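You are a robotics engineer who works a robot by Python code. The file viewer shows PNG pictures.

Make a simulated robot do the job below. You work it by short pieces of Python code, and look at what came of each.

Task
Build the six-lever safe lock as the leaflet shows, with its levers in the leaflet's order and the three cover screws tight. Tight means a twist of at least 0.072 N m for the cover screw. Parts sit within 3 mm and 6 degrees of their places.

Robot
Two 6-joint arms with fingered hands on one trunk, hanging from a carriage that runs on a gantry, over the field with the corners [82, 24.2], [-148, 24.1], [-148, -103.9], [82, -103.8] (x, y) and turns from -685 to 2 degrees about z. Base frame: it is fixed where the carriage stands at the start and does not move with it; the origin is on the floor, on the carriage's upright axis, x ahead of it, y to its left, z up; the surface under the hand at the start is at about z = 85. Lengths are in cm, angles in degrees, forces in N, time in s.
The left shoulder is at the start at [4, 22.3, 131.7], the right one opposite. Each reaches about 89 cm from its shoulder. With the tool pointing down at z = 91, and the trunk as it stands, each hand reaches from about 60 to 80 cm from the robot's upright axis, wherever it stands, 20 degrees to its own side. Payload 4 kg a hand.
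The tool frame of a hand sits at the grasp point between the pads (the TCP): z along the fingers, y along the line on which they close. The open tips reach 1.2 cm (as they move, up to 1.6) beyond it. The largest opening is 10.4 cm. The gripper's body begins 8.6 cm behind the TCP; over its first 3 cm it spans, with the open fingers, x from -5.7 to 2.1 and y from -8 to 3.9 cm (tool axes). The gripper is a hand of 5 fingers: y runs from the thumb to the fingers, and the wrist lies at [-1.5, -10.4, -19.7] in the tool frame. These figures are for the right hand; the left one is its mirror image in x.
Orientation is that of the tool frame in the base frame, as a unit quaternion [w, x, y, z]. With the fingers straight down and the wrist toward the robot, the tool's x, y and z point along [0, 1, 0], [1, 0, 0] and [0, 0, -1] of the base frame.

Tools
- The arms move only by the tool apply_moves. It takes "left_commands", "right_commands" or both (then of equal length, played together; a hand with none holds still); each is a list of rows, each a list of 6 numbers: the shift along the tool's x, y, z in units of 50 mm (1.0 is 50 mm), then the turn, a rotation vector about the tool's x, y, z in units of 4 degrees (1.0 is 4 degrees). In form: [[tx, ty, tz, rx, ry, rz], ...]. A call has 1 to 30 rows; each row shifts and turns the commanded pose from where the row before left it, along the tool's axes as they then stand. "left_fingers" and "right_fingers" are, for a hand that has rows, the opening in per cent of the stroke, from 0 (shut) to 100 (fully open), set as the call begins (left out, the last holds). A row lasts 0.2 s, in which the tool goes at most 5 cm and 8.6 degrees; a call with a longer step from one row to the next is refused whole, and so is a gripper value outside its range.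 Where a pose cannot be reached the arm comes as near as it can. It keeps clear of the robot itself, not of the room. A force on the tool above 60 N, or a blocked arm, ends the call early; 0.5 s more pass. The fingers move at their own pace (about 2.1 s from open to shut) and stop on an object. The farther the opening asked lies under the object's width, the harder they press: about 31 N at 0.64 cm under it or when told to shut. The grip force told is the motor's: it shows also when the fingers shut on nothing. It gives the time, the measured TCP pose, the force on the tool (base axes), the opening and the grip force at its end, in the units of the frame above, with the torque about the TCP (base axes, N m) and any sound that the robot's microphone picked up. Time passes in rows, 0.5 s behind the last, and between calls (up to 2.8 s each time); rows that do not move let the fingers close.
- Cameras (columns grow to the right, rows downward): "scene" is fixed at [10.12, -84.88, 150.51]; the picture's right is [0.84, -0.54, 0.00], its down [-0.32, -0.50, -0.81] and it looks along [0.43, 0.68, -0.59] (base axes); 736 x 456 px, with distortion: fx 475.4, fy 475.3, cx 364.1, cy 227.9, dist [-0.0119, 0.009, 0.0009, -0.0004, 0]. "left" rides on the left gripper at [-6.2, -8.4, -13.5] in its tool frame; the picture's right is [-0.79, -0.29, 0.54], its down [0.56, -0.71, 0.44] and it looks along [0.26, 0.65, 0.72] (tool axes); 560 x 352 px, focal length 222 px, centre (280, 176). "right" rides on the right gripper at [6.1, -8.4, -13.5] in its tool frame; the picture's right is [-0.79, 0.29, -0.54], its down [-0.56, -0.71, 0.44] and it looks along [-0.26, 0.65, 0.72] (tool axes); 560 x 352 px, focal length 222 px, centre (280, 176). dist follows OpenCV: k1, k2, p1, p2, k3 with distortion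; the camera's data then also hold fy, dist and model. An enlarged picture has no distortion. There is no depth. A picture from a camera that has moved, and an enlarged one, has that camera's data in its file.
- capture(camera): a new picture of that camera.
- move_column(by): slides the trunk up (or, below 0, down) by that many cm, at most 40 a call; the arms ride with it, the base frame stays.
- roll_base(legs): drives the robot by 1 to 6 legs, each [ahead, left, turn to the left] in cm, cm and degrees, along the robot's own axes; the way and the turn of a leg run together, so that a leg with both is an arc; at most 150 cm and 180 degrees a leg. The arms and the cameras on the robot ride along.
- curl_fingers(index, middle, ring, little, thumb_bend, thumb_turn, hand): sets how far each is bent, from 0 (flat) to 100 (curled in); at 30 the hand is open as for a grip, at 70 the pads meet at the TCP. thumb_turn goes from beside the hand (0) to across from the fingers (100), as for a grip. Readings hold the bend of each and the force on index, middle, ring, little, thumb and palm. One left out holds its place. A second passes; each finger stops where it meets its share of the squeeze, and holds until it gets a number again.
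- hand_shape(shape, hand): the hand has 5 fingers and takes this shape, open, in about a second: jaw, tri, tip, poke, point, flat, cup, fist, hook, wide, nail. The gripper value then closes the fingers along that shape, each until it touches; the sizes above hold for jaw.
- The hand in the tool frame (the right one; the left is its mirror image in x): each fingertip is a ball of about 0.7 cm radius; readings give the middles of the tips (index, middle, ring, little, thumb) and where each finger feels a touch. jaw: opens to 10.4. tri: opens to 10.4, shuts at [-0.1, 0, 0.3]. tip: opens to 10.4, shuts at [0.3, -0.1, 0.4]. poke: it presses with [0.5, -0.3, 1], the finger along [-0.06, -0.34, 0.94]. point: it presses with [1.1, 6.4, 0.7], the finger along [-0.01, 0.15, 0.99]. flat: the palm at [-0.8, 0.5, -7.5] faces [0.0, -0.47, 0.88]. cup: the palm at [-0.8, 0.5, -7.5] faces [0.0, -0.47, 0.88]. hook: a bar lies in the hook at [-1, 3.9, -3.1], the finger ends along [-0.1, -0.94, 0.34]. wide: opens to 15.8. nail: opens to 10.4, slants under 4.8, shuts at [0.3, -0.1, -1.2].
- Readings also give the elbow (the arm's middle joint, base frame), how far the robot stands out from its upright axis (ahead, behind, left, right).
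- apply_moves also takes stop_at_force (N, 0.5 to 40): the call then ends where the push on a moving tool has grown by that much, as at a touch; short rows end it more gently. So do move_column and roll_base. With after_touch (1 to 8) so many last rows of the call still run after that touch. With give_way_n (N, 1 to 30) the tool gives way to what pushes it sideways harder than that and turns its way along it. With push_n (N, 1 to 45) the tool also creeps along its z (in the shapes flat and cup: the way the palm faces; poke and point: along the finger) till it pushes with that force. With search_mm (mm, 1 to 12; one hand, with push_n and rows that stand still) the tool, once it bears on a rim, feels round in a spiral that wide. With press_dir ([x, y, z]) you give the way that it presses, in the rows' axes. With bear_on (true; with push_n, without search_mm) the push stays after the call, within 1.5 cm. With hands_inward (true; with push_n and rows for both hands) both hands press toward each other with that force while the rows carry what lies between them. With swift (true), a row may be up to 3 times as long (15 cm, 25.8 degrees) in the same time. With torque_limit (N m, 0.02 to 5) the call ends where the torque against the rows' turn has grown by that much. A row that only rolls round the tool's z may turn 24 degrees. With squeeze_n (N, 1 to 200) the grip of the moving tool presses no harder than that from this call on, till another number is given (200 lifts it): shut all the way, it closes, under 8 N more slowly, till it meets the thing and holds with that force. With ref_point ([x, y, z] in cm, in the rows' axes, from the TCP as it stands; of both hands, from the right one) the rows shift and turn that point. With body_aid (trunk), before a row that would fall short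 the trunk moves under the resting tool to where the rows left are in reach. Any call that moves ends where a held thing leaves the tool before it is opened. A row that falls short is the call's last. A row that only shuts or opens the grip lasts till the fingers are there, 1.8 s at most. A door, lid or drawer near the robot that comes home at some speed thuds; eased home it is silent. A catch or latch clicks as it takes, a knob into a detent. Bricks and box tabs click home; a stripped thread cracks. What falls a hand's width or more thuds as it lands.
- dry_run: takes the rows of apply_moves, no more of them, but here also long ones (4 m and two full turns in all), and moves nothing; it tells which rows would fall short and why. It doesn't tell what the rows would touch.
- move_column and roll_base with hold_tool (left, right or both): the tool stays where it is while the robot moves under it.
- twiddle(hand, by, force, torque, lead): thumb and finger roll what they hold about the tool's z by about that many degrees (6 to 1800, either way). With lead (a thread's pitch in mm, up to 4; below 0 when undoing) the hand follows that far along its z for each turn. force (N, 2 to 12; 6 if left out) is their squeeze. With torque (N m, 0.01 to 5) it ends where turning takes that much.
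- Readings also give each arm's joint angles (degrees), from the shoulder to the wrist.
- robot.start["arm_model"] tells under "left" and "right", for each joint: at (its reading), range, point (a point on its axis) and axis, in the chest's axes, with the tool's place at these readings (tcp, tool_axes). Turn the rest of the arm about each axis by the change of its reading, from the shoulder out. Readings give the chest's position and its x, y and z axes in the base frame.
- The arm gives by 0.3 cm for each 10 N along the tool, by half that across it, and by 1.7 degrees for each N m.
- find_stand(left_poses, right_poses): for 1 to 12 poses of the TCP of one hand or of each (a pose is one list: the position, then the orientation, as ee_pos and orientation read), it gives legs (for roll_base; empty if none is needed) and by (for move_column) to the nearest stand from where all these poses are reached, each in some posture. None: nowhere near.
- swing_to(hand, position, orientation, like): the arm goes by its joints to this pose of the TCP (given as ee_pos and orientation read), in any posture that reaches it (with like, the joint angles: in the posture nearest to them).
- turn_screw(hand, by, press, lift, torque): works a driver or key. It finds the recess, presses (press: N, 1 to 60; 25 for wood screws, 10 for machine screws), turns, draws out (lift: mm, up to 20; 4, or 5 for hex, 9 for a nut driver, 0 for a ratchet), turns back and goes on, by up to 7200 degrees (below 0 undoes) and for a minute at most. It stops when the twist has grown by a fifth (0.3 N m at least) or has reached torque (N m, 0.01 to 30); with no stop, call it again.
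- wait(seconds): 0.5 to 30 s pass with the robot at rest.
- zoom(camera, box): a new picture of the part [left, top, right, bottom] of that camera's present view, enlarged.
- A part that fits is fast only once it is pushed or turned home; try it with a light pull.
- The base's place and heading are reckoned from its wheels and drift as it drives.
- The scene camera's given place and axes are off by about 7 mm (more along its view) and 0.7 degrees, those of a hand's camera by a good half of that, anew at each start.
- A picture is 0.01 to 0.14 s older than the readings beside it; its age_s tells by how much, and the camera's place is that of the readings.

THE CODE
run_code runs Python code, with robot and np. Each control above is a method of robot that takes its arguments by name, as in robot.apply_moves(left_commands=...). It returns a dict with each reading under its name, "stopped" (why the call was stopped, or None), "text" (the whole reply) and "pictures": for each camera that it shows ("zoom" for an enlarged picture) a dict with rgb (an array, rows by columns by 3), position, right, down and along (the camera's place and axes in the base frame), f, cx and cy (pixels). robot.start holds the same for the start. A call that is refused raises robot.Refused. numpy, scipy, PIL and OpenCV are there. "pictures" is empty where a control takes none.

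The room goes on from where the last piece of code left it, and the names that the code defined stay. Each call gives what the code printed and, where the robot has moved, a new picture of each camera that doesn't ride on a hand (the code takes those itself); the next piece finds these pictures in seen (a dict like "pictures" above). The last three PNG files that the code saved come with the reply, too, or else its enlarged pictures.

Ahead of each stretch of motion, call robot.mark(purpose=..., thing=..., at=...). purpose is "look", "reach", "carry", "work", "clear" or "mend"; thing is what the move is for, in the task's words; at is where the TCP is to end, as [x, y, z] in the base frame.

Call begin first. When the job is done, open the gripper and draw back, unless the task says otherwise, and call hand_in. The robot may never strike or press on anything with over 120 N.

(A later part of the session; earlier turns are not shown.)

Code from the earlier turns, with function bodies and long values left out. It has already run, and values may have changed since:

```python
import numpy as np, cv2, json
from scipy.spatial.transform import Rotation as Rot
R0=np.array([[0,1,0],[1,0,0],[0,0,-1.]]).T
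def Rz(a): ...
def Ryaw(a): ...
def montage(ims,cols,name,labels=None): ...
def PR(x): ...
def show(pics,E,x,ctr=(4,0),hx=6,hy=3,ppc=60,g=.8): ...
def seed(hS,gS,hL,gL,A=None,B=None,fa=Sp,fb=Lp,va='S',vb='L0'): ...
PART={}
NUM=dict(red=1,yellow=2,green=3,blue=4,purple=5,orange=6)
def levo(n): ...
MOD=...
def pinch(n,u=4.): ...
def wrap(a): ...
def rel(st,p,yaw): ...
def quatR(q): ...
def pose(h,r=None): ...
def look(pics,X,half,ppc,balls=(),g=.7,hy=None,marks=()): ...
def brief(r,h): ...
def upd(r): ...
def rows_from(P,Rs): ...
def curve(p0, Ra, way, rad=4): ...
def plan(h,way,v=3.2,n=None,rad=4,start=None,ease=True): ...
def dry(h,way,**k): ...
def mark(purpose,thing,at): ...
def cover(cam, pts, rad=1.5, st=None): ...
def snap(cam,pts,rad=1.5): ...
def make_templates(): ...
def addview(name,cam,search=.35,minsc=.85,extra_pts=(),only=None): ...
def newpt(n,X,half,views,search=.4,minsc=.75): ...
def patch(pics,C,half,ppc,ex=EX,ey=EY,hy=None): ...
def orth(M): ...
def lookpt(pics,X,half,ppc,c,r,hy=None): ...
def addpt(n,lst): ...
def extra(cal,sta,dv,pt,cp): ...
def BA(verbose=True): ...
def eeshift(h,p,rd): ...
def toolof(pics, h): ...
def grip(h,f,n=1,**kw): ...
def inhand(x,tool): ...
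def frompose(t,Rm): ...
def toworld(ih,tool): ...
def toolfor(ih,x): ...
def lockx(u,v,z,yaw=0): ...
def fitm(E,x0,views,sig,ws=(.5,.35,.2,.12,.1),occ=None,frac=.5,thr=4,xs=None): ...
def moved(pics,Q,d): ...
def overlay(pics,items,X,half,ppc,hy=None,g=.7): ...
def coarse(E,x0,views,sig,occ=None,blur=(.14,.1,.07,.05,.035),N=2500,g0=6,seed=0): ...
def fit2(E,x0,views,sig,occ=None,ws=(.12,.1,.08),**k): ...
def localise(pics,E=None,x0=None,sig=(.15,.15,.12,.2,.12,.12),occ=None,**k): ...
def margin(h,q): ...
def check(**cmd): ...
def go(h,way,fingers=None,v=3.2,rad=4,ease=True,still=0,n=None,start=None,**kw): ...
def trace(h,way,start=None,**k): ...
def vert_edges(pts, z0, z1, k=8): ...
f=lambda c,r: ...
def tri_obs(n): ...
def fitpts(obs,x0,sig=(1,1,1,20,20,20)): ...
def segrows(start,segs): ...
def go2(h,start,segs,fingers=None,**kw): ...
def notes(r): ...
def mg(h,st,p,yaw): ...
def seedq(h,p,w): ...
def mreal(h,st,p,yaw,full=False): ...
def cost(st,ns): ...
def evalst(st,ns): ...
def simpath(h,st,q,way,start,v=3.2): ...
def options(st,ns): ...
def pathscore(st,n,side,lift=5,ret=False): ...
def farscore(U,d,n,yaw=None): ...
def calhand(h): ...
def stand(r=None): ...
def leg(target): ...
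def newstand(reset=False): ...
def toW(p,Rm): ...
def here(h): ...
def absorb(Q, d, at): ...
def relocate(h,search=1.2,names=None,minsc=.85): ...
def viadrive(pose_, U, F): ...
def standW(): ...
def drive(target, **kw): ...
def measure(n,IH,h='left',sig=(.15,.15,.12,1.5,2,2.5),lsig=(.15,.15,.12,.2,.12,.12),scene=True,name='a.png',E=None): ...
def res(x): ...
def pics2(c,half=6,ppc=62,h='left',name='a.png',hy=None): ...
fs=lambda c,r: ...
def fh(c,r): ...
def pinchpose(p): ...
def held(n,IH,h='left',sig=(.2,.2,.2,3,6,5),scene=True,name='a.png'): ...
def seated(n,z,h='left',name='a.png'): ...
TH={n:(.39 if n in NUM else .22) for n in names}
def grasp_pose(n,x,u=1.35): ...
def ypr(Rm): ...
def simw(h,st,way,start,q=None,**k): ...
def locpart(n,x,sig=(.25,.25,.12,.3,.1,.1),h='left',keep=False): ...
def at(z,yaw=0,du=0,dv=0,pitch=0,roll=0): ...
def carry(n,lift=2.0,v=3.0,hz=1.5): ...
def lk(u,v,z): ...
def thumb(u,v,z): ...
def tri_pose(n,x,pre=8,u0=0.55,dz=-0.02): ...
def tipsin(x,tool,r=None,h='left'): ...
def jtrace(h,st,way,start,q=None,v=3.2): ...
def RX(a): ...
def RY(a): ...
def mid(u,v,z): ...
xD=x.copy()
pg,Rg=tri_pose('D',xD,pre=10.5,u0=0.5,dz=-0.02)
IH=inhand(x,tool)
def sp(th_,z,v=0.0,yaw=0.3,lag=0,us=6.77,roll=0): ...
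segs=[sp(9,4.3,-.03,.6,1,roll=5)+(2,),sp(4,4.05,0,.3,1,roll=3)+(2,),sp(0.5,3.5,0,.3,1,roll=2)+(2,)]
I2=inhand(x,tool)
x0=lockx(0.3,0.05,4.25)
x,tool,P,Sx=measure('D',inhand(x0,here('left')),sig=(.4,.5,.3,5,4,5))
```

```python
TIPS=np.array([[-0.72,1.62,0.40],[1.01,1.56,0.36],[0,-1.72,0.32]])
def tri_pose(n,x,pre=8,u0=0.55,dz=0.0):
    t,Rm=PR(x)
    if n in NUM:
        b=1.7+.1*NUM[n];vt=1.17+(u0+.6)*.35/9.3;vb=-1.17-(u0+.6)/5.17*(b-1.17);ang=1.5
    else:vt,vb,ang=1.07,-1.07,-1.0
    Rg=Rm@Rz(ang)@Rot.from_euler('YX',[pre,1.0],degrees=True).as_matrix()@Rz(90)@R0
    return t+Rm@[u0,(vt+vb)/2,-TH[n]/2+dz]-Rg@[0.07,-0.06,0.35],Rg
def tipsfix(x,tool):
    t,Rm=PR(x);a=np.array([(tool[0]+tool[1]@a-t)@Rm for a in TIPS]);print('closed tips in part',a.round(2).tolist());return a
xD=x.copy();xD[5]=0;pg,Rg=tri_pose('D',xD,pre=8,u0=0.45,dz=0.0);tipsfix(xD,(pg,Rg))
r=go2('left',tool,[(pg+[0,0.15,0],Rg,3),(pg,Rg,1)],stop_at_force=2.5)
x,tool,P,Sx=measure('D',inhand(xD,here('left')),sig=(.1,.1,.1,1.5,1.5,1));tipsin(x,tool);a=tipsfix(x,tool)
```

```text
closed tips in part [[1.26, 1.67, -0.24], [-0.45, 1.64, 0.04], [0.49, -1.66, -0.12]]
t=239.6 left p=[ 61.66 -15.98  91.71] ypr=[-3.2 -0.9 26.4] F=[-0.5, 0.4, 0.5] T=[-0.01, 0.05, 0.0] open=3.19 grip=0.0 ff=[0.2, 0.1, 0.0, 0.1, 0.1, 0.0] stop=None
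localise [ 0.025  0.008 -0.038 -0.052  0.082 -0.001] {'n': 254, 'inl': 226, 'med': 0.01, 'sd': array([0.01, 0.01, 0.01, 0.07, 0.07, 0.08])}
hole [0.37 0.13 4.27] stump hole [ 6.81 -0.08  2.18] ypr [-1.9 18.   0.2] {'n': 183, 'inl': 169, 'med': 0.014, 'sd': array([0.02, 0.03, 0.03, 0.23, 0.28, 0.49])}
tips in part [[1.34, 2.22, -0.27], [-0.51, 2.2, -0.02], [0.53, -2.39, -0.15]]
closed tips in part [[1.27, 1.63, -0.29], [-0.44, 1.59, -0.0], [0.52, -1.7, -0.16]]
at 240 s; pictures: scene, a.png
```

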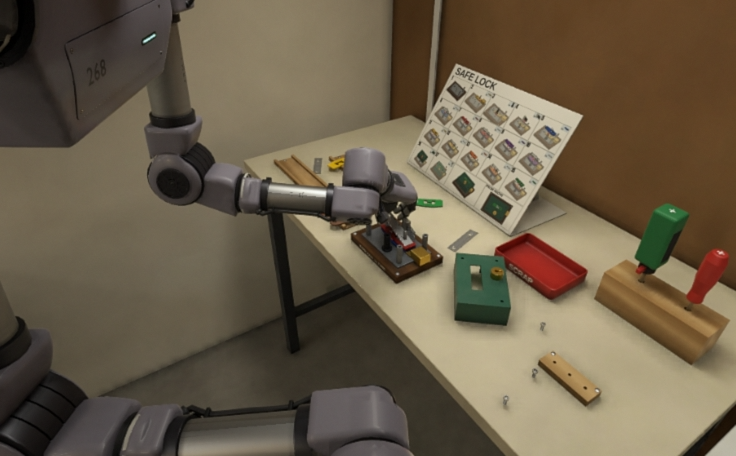

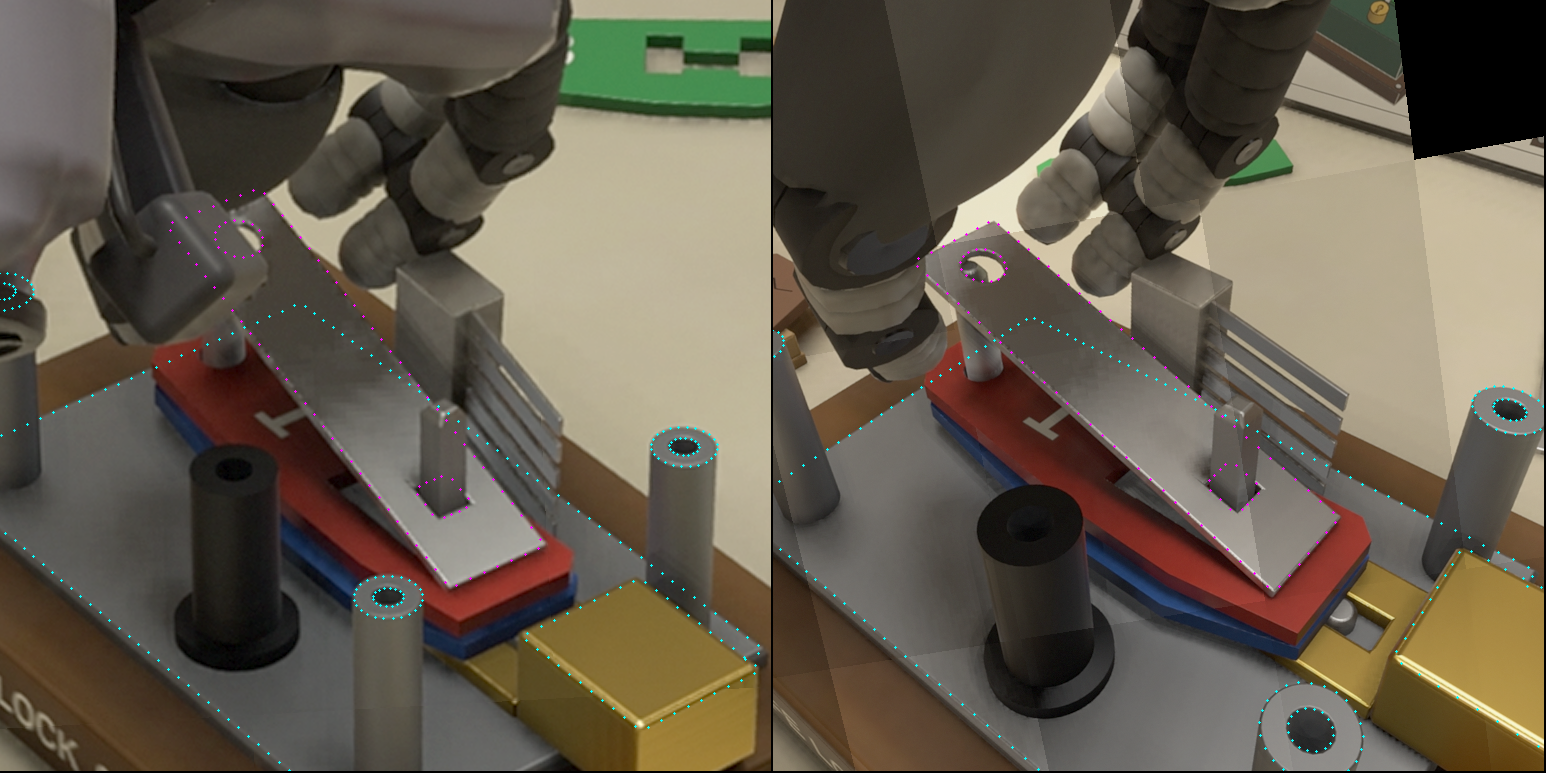

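```python
xD=x.copy()
r=grip('left',0,squeeze_n=7)
x,tool,P,Sx=measure('D',inhand(xD,here('left')),sig=(.15,.15,.15,2,3,4),name='b.png');a=tipsfix(x,tool)
IH=inhand(x,tool);print(IH[0],Rot.from_matrix(R0@IH[1]).as_euler('ZYX',degrees=True).round(1))
if a[0,2]>-.42 and abs(x[5])<4:
    segs=[sp(15,4.42,.06,-.4,1)+(1,),sp(11,4.47,.02,0,2)+(2,),sp(6,4.47,0,.3,2)+(2,)]
    r=go2('left',tool,segs)
    x,tool,P,Sx=measure('D',IH,sig=(.2,.2,.3,2,6,6))
    I2=inhand(x,tool);print(I2[0],Rot.from_matrix(R0@I2[1]).as_euler('ZYX',degrees=True).round(1));a=tipsfix(x,tool)
```

```text
t=240.7 left p=[ 61.66 -15.96  91.69] ypr=[-3.2 -0.9 26.4] F=[-0.5, 0.7, 1.2] T=[0.01, -0.01, -0.02] open=1.79 grip=7.4 ff=[2.7, 1.7, 0.0, 0.0, 4.5, 0.0] stop=None
tips [[-0.71, 1.53, 0.4], [1.0, 1.48, 0.42], [2.61, -0.69, -5.71], [4.22, -0.93, -6.32], [0.07, -1.88, 0.33]]
localise [ 0.01   0.012 -0.039 -0.046  0.078 -0.004] {'n': 255, 'inl': 228, 'med': 0.01, 'sd': array([0.01, 0.01, 0.01, 0.07, 0.07, 0.08])}
hole [ 0.35 -0.05  4.26] stump hole [ 6.79 -0.12  2.18] ypr [-0.6 17.9  0.1] {'n': 174, 'inl': 154, 'med': 0.016, 'sd': array([0.03, 0.03, 0.03, 0.26, 0.3 , 0.59])}
closed tips in part [[1.31, 1.79, -0.28], [-0.39, 1.79, 0.01], [0.5, -1.52, -0.18]]
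[ 0.565 -0.211  0.263] [-88.   -8.3  -1.7]
t=242.2 left p=[ 61.55 -15.68  92.08] ypr=[-2.3 -1.  14.3] F=[-0.5, -0.4, -0.8] T=[0.01, -0.02, -0.01] open=1.55 grip=7.4 ff=[3.9, 2.8, 0.0, 0.0, 6.6, 0.0] stop=None
localise [-0.153  0.045 -0.166  0.002 -0.001  0.032] {'n': 248, 'inl': 230, 'med': 0.01, 'sd': array([0.01, 0.01, 0.01, 0.07, 0.08, 0.09])}
hole [ 0.06 -0.02  4.42] stump hole [ 6.73 -0.06  3.25] ypr [-0.3 10.   0.7] {'n': 196, 'inl': 178, 'med': 0.012, 'sd': array([0.02, 0.02, 0.03, 0.2 , 0.21, 0.51])}
[ 0.57  -0.219  0.327] [-88.5  -4.2  -0.8]
closed tips in part [[1.33, 1.81, -0.15], [-0.4, 1.79, 0.02], [0.53, -1.51, -0.05]]
at 242 s; pictures: scene, b.png, a.png
```

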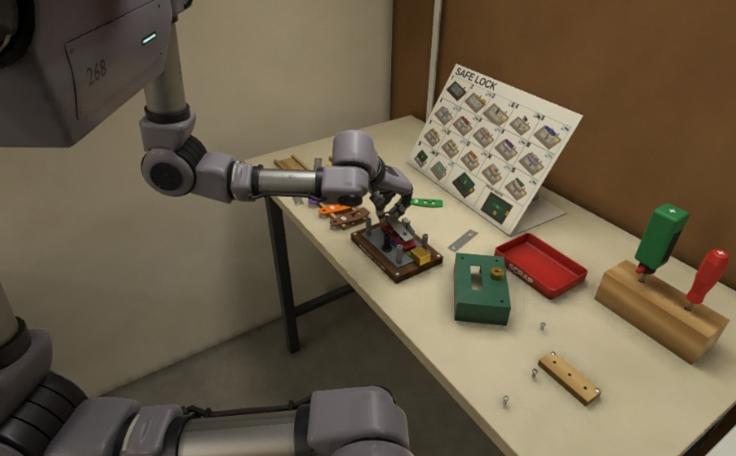

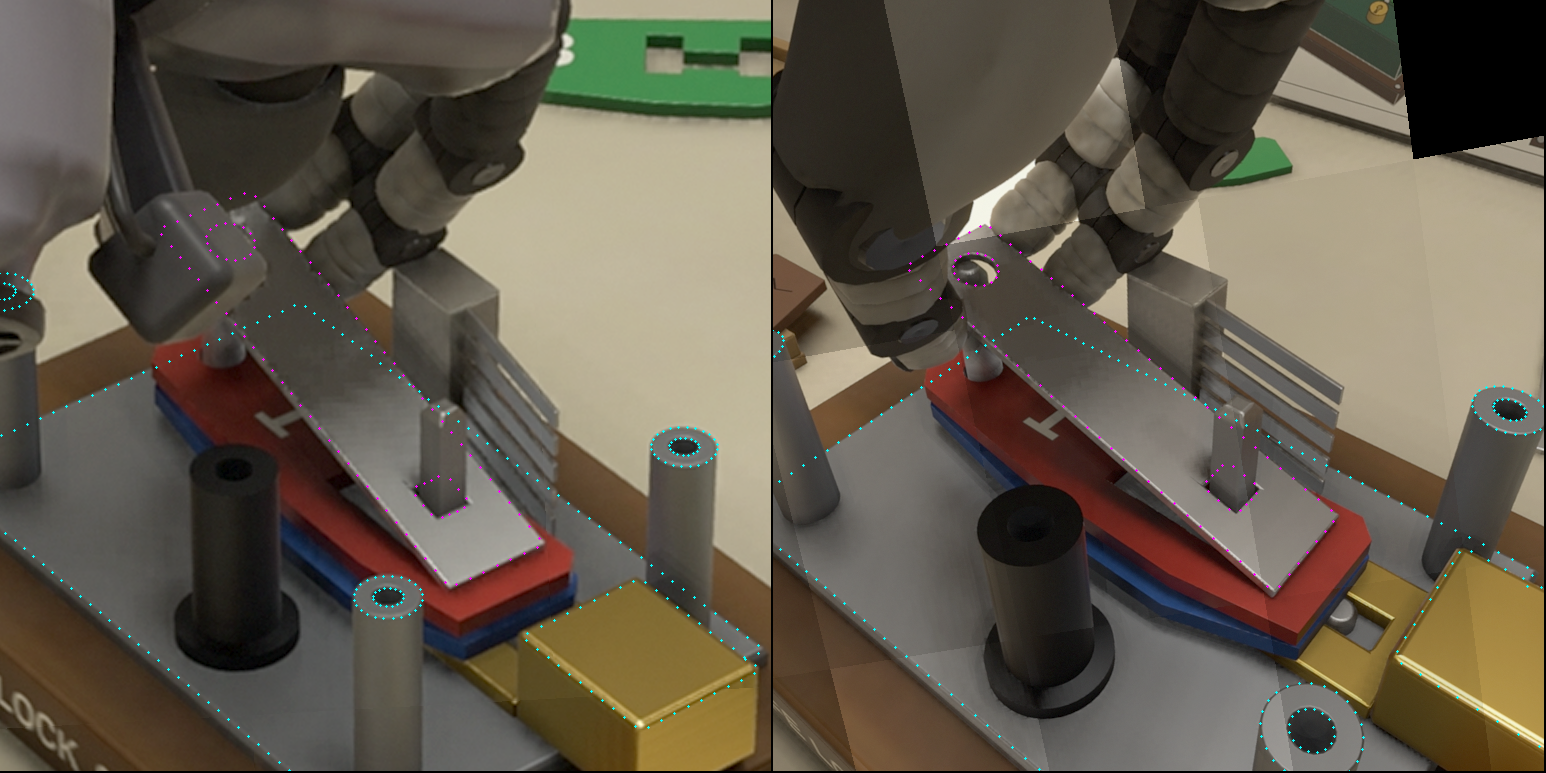

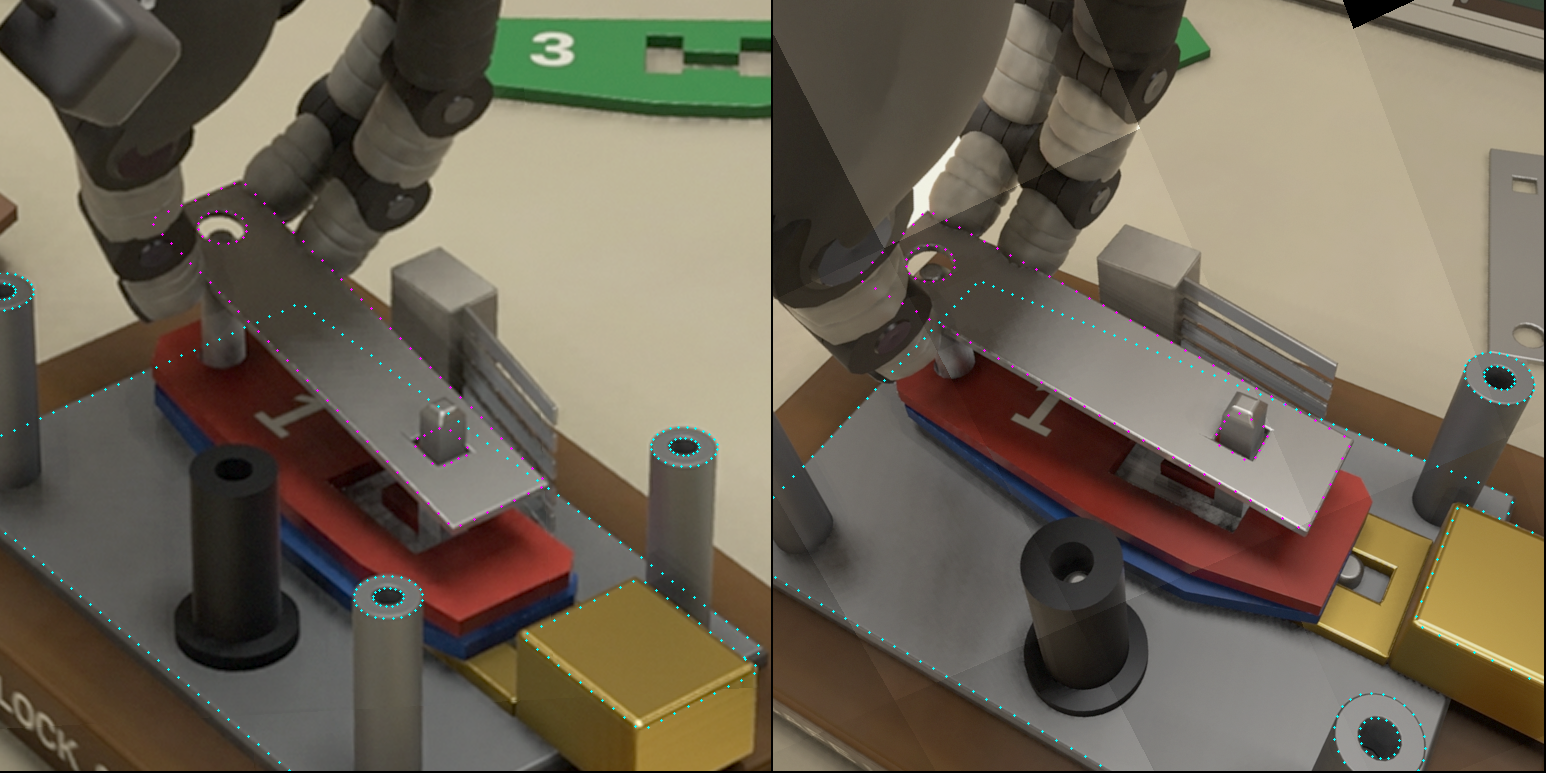

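```python
IH=I2
segs=[at(4.2,du=.02,yaw=.2,pitch=7)+(1,),at(3.6,du=.02,yaw=.2,pitch=2)+(3,),at(2.7,du=.02,yaw=.2,pitch=-.5)+(2,)]
r=go2('left',tool,segs,stop_at_force=3)
x,tool,P,Sx=measure('D',IH,sig=(.2,.2,.3,2,6,6))
```

```text
t=243.9 left p=[ 61.71 -15.68  90.42] ypr=[-1.3 -0.7  3.7] F=[-0.6, 0.4, -0.1] T=[0.03, -0.02, 0.0] open=1.54 grip=6.8 ff=[3.7, 2.8, 0.0, 0.1, 6.7, 0.1] stop=None
localise [-0.006  0.019 -0.215  0.041 -0.015  0.035] {'n': 267, 'inl': 236, 'med': 0.011, 'sd': array([0.01, 0.01, 0.01, 0.07, 0.09, 0.08])}
hole [ 0.03 -0.    2.78] stump hole [6.8  0.06 2.63] ypr [0.5 1.3 0.9] {'n': 190, 'inl': 163, 'med': 0.009, 'sd': array([0.02, 0.02, 0.02, 0.19, 0.19, 0.45])}
at 244 s; pictures: scene, a.png
```

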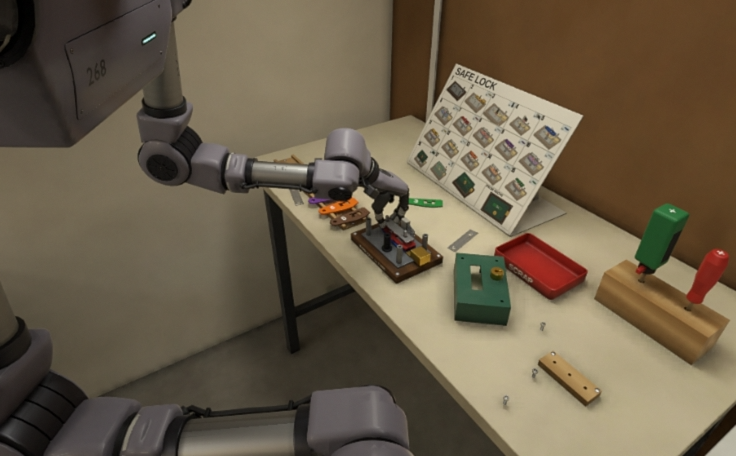

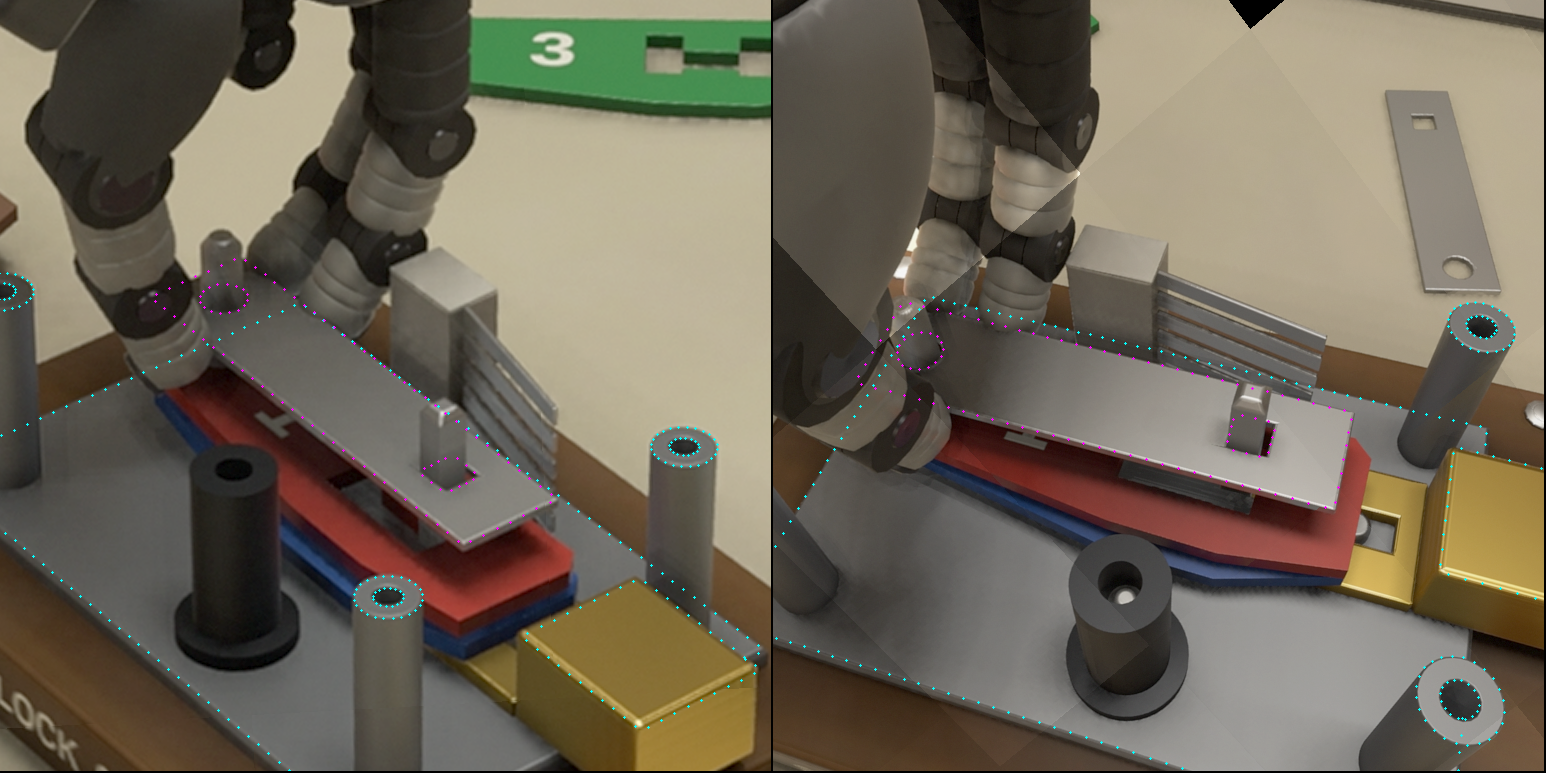

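```python
mark('clear','spacer',tool[0])
r=grip('left',29)
xs,tool=seated('D',1.69)
```

```text
t=245.5 left p=[ 61.72 -15.67  90.43] ypr=[-1.3 -0.7  3.8] F=[0.8, -0.4, -0.6] T=[-0.01, 0.04, 0.0] open=2.86 grip=0.1 ff=[0.0, 0.0, 0.0, 0.0, 0.0, 0.1] stop=None
tips [[-0.72, 2.14, 0.42], [0.94, 2.18, 0.39], [2.63, -0.69, -5.59], [4.2, -0.94, -6.17], [-0.04, -2.26, 0.23]]
localise [-0.008  0.029 -0.208  0.031  0.013  0.079] {'n': 268, 'inl': 249, 'med': 0.012, 'sd': array([0.01, 0.01, 0.01, 0.07, 0.09, 0.08])}
want z 1.69 hole [-0.   -0.04  1.69] stump hole [ 6.77 -0.06  1.63] ypr [-0.2  0.5  1.3] {'n': 180, 'inl': 172, 'med': 0.008, 'sd': array([0.02, 0.01, 0.02, 0.17, 0.19, 0.46])}
at 246 s; pictures: scene, a.png
```

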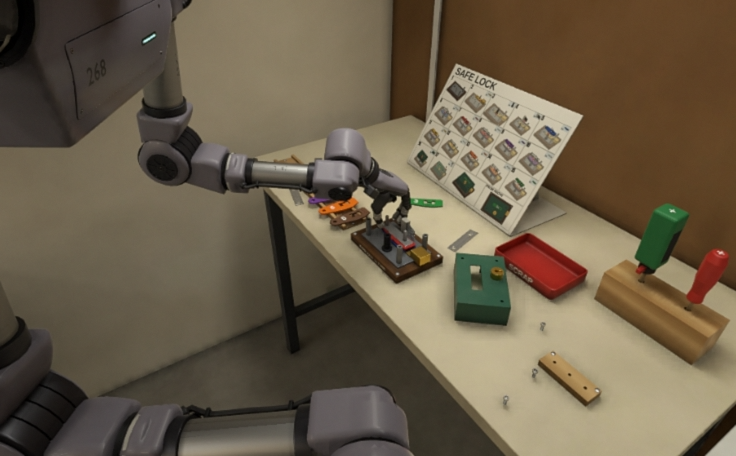

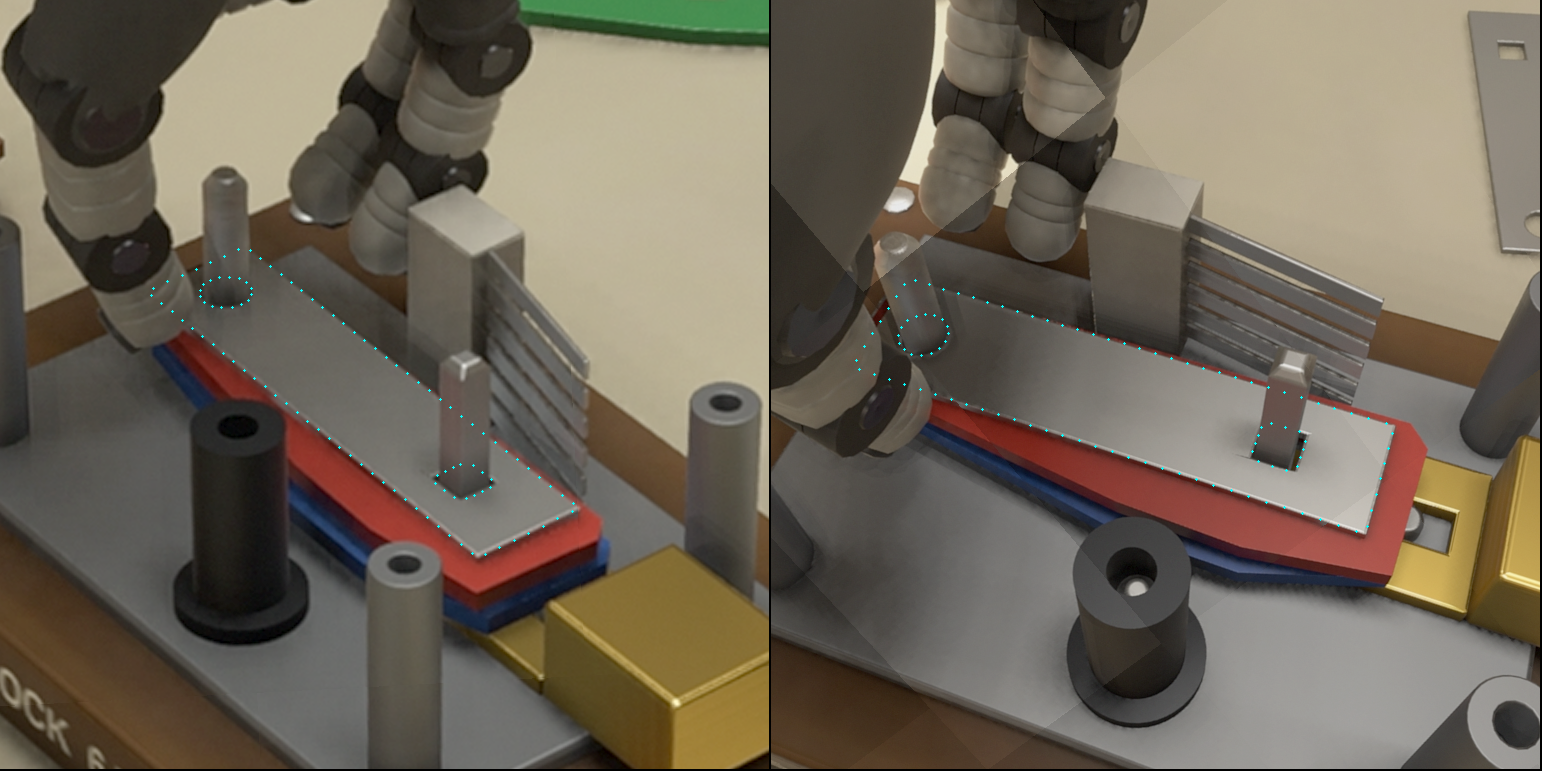

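```python
xP=np.array(PART['purple']);t,Rm=PR(xP)
pg,Rg,w=grasp_pose('purple',xP,u=1.3);print(pg,ypr(Rg),w)
up=(tool[0]+[0,.3,3.6],Ryaw(2))
pre=pg+[0,0,1.6]
way=[(np.r_[.5*(up[0][:2]+pre[:2])+[1,0],93.2],Ryaw(50)),(pre+[0,0,2.5],Rg),(pre,Rg)]
print(simw('left',standW(),[up]+way+[(pg,Rg)],tool))
mark('clear','spacer',up[0])
r=go2('left',tool,[up+(3,)])
r=upd(robot.hand_shape(shape='nail',hand='left'))
mark('reach','purple lever 5',pg)
tool=here('left')
r=go('left',way,start=tool,fingers=38,v=3.0)
P,tool=locpart('purple',xP);Sx=snap('scene',[t+Rm@[3,0,0]],7)
montage([overlay(v,[(MOD['purple'],xP)],t+Rm@[3,0,0],6,62) for v in (Sx,P)],2,'a.png');tipsin(xP,tool)
```

```text
[54.947  6.597 85.556] [93.909 -0.021 -0.019] 2.7900353570017264
(array([-21.,  22.,  93.,  -6., -97., 133.]), np.float64(13.1), 65, 8)
t=246.5 left p=[ 61.78 -15.36  94.01] ypr=[1.8 0.1 0.1] F=[-0.3, -0.6, -0.2] T=[-0.02, 0.03, 0.01] open=2.83 grip=0.1 ff=[0.0, 0.1, 0.1, 0.0, 0.0, 0.1] stop=None
t=251.1 left p=[55.05  6.7  87.18] ypr=[93.9  0.  -0.1] F=[0.1, 1.1, 0.3] T=[0.0, 0.02, 0.0] open=3.8 grip=0.0 ff=[0.0, 0.0, 0.1, 0.0, 0.0, 0.0] stop=None

localise [-0.006 -0.095  0.055  0.113 -0.021  0.013] {'n': 100, 'inl': 100, 'med': 0.007, 'sd': array([0.01, 0.02, 0.03, 0.15, 0.1 , 0.1 ])}
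tips in part [[1.56, 2.73, 1.89], [0.03, -0.29, 5.29], [1.13, -2.59, 1.85]]
at 251 s; pictures: scene, a.png
```

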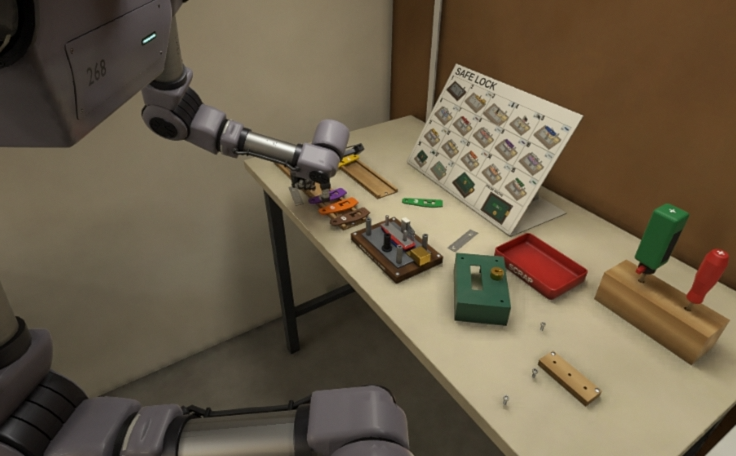

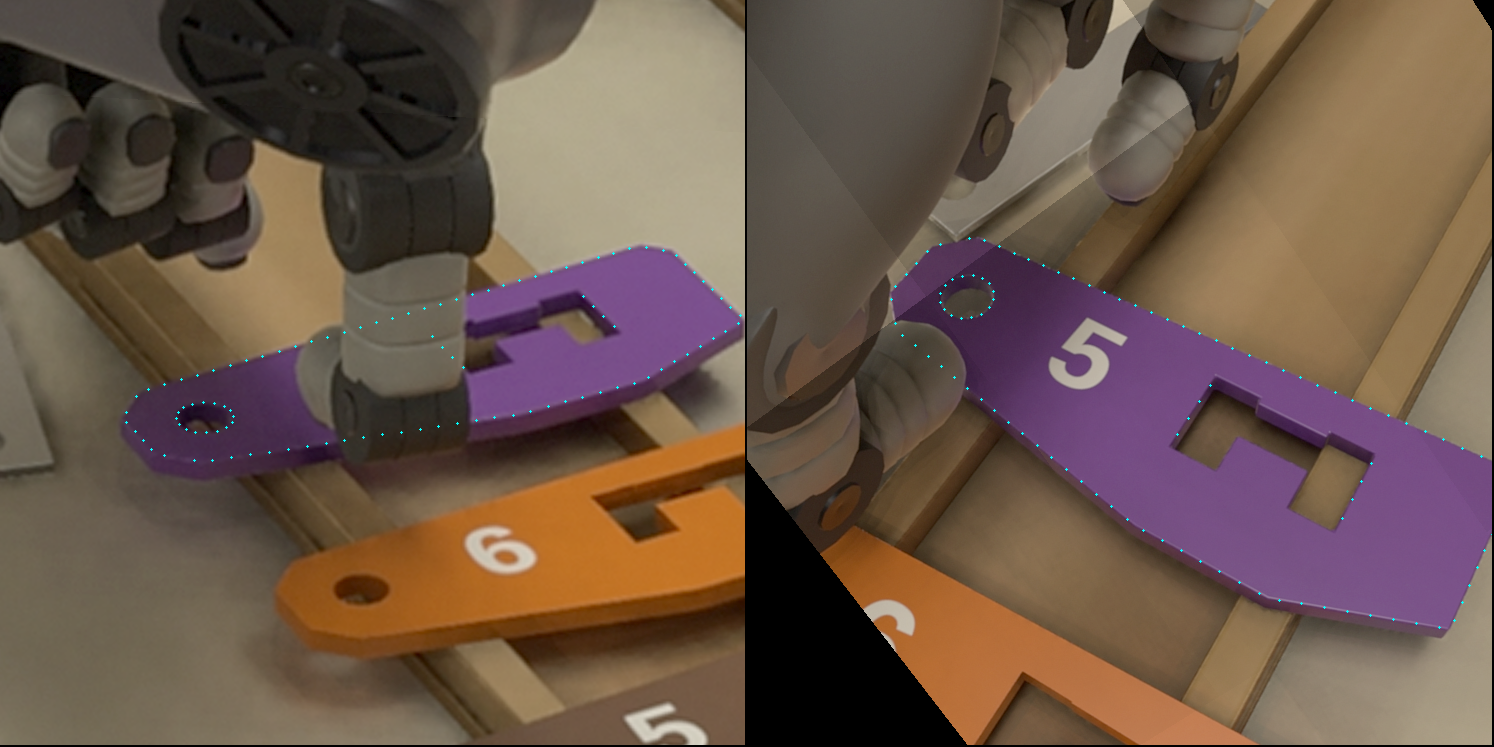

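```python
pg2=pg+Rm@[0,-0.08,0]
r=go2('left',tool,[(pg2+[0,0,.5],Rg,2),(pg2-[0,0,.3],Rg,3)],stop_at_force=2.5)
tl=here('left');print('z over planned',tl[0][2]-pg[2],r['left_touch'])
if r['stopped'] and abs(tl[0][2]-pg[2])<.3:
    r=grip('left',0,n=3,squeeze_n=6,push_n=3)
    x,IH,tool=held('purple',inhand(xP,here('left')),sig=(.2,.2,.15,3,2,3));tipsin(x,tool)
```

```text
t=252.8 left p=[54.74  6.55 85.85] ypr=[93.8 -0.2  0.1] F=[-0.2, 0.0, 0.0] T=[-0.03, 0.01, 0.01] open=3.92 grip=0.0 ff=[0.0, 0.0, 0.0, 0.0, 0.5, 0.0] stop=stopped in row 5 (left hand): the force on the tool changed by as much as was asked; the commanded pose now lies on the row's line, as far along as the tool got
stopped in row 5 (left hand): the force on the tool changed by as much as was asked; the commanded pose now lies on the row's line, as far along as the tool got
z over planned 0.19014154589405052 [None, None, None, None, [0.12, -4.11, -0.87]]
t=254.7 left p=[54.76  6.52 85.85] ypr=[93.8 -0.2  0.1] F=[-0.5, -0.1, 3.8] T=[0.02, -0.02, 0.0] open=2.29 grip=5.1 ff=[5.0, 0.1, 0.1, 0.0, 5.9, 0.1] stop=None
tips [[-0.65, 1.77, -1.22], [1.05, -0.3, -5.59], [2.73, -0.5, -6.26], [4.16, -0.84, -6.8], [0.0, -2.09, -1.27]]
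world [54.09  6.2  86.6   1.27 -0.88 -0.51] {'n': 165, 'inl': 126, 'med': 0.015, 'sd': array([0.01, 0.02, 0.02, 0.28, 0.26, 0.26])}
in hand [ 0.867 -0.091 -0.972] [] [-92.7  -1.   -0.9]
tips in part [[1.43, 1.93, 0.25], [-0.09, -0.29, 4.62], [0.97, -1.96, 0.25]]
at 255 s; pictures: scene, a.png
```

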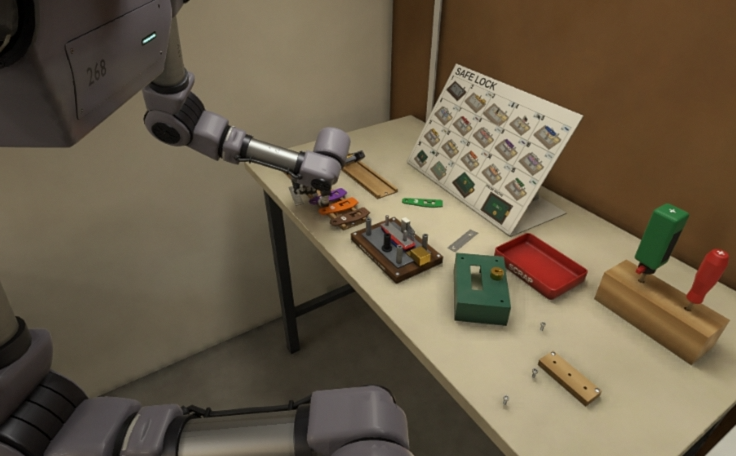

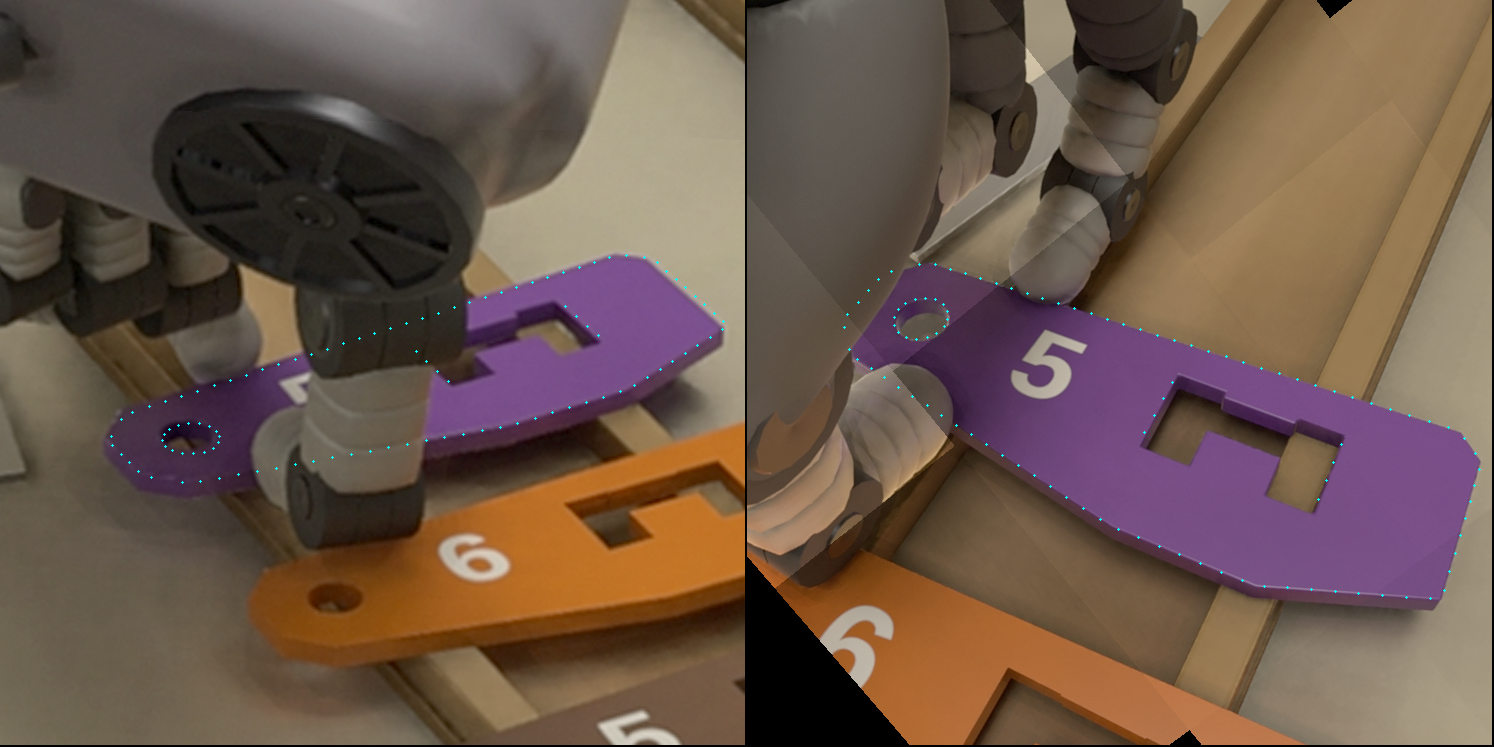

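```python
mark('carry','purple lever 5',at(2.8)[0])
x1=x.copy();x1[:3]+=[0,0,0.7];x1[4]=-2
x2=x.copy();x2[:3]+=[0,0,2.6];x2[4]=-7
r=go2('left',tool,[tool+(1,),toolfor(IH,x1)+(1,),toolfor(IH,x2)+(3,)],fingers=0,squeeze_n=8.5)
x,I2,tool=held('purple',IH,sig=(.2,.2,.2,3,8,5));tipsin(x,tool)
```

```text
t=256.2 left p=[54.96  6.44 88.27] ypr=[94.   0.1 -5.6] F=[0.2, 0.0, -0.7] T=[-0.01, 0.01, 0.0] open=2.07 grip=8.4 ff=[7.8, 0.0, 0.0, 0.1, 7.9, 0.0] stop=None
world [54.16  6.25 89.12 -1.54  2.13  1.74] {'n': 187, 'inl': 162, 'med': 0.01, 'sd': array([0.01, 0.02, 0.02, 0.22, 0.17, 0.21])}
in hand [ 0.831 -0.005 -0.822] [] [-95.6   7.8   1.3]
tips in part [[1.33, 1.72, 0.43], [-0.81, -0.14, 4.92], [0.97, -1.92, 0.53]]
at 256 s; pictures: scene, a.png
```

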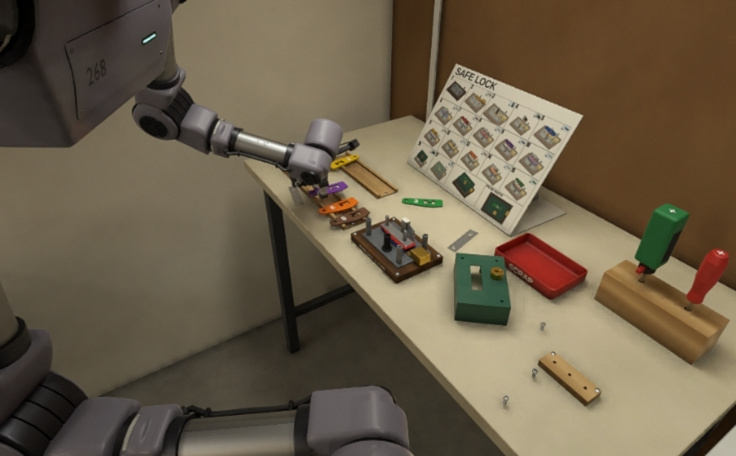

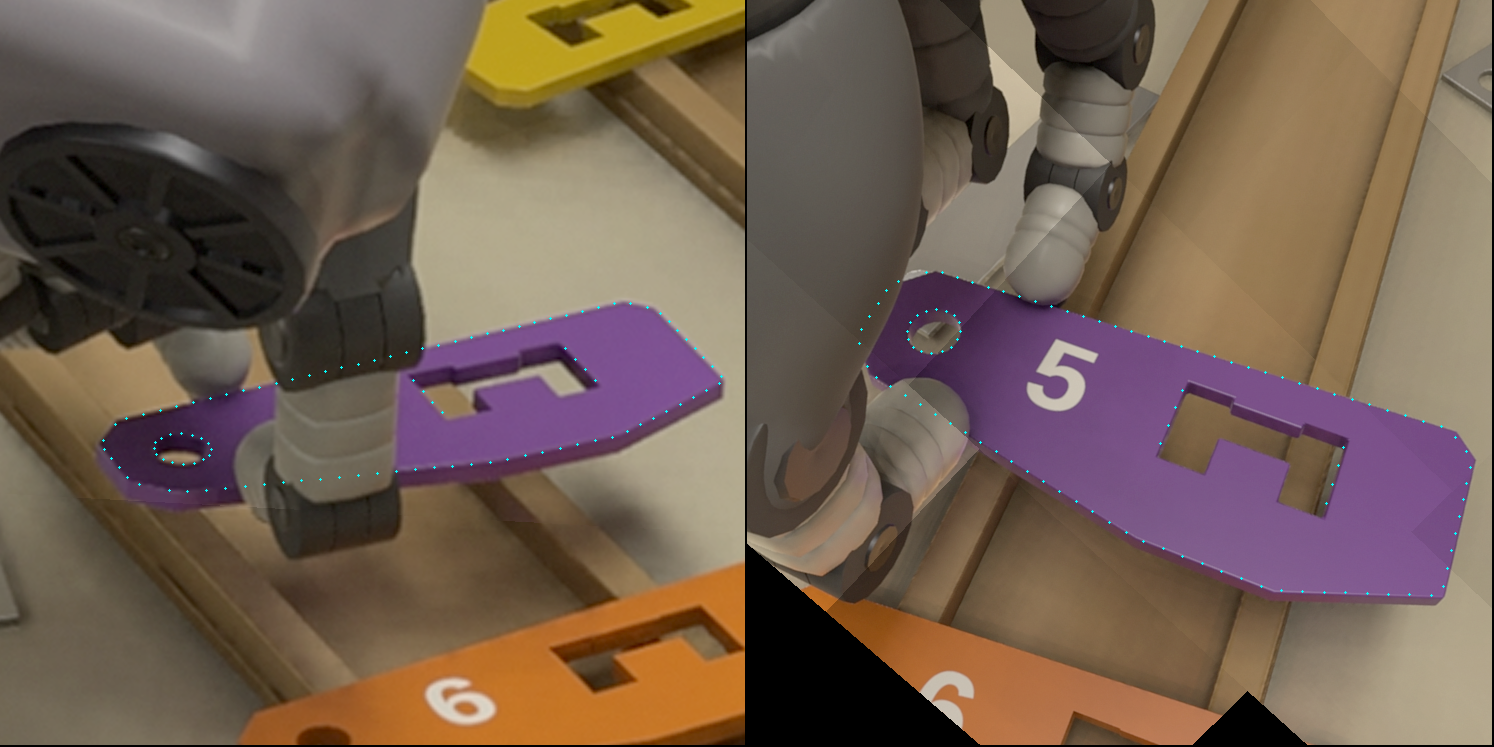

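```python
IH=I2
r=carry('purple',hz=1.3)
x,tool,P,Sx=measure('purple',IH,sig=(.25,.25,.2,2,4,4))
I2=inhand(x,tool);print(I2[0],Rot.from_matrix(R0@I2[1]).as_euler('ZYX',degrees=True).round(1));tipsin(x,tool)
```

```text
path (array([-18.,   9., 109., -12., -61.,  51.]), np.float64(15.7), 61, 9)
t=259.6 left p=[ 61.39 -15.89  92.57] ypr=[ 5.2  1.9 -7.5] F=[0.3, -0.1, -1.6] T=[0.02, -0.05, 0.01] open=2.06 grip=8.4 ff=[7.9, 0.0, 0.1, 0.1, 7.8, 0.0] stop=None

localise [ 0.089  0.105 -0.026  0.006  0.036 -0.   ] {'n': 236, 'inl': 200, 'med': 0.011, 'sd': array([0.01, 0.01, 0.02, 0.07, 0.09, 0.1 ])}
hole [ 0.02 -0.2   5.96] stump hole [ 6.79 -0.18  5.81] ypr [0.2 1.2 0.4] {'n': 196, 'inl': 187, 'med': 0.01, 'sd': array([0.02, 0.01, 0.02, 0.16, 0.14, 0.3 ])}
[ 0.77  -0.028 -0.825] [-95.4   8.9   1.4]
tips in part [[1.27, 1.73, 0.43], [-0.96, -0.11, 4.89], [0.82, -2.01, 0.52]]
at 260 s; pictures: scene, a.png
```

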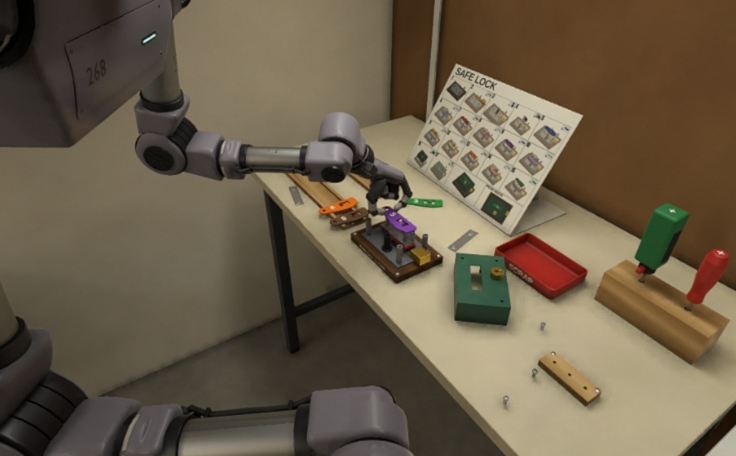

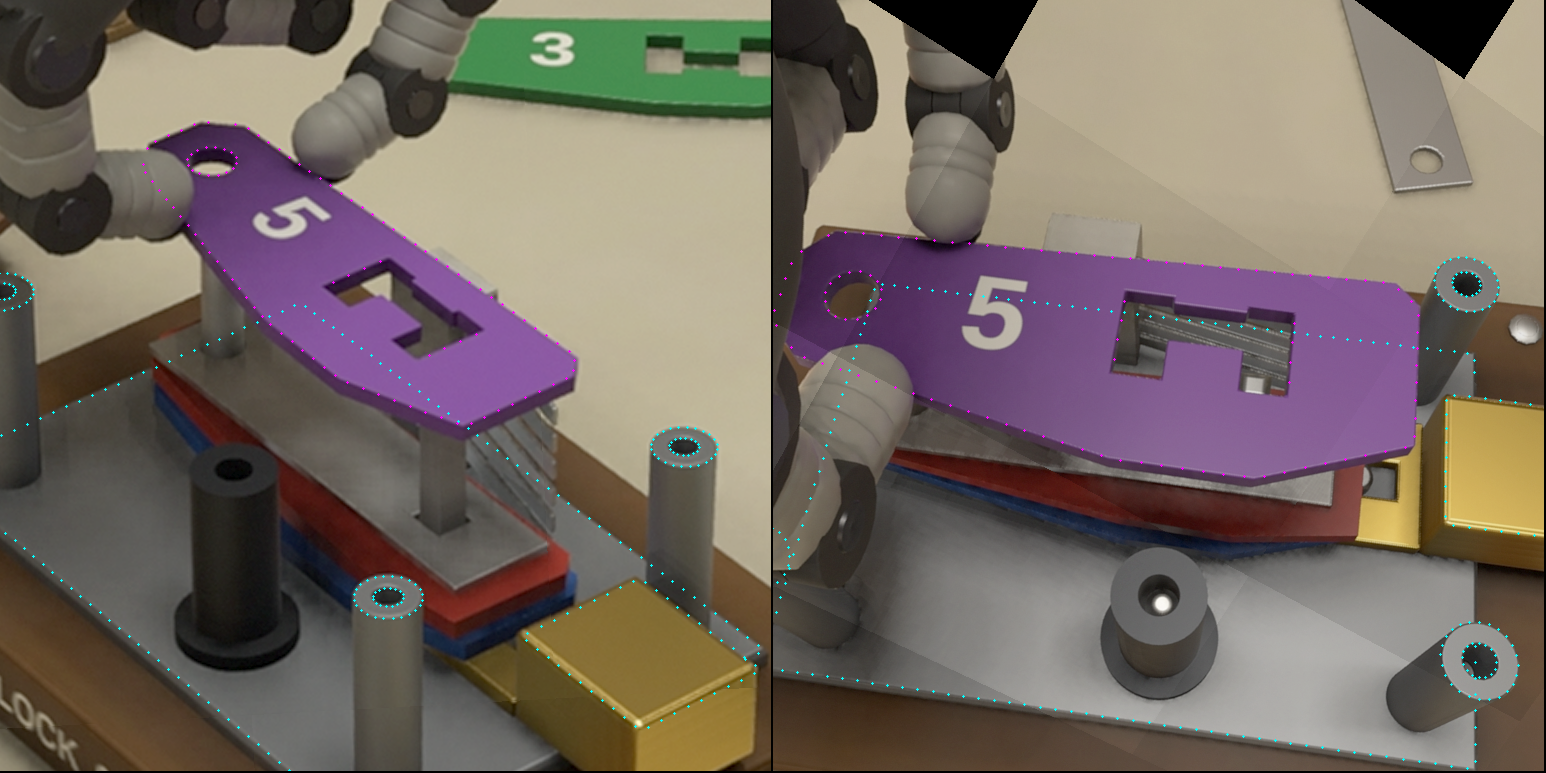

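```python
IH=I2
kw=dict(yaw=-1.1,pitch=5,du=-0.01)
r=go2('left',tool,[at(5.3,**kw)+(2,),at(4.65,**kw)+(2,)],stop_at_force=2.5)
x,tool,P,Sx=measure('purple',IH,sig=(.2,.2,.2,2,4,4))
I2=inhand(x,tool);print(I2[0],Rot.from_matrix(R0@I2[1]).as_euler('ZYX',degrees=True).round(1))
```

```text
t=260.9 left p=[ 61.39 -15.86  91.12] ypr=[ 4.   1.9 -4. ] F=[0.0, -0.3, -0.2] T=[0.04, -0.03, -0.03] open=2.04 grip=7.7 ff=[9.5, 0.0, 0.0, 0.0, 9.2, 0.1] stop=None
localise [ 0.009  0.011 -0.203 -0.035  0.044  0.015] {'n': 222, 'inl': 187, 'med': 0.011, 'sd': array([0.01, 0.01, 0.02, 0.07, 0.09, 0.1 ])}
hole [ 0.06 -0.05  4.66] stump hole [ 6.81 -0.04  4.1 ] ypr [ 0.1  4.8 -0.3] {'n': 198, 'inl': 183, 'med': 0.009, 'sd': array([0.02, 0.01, 0.02, 0.17, 0.17, 0.32])}
[ 0.734 -0.05  -0.845] [-94.1   8.9   1.2]
at 261 s; pictures: scene, a.png
```

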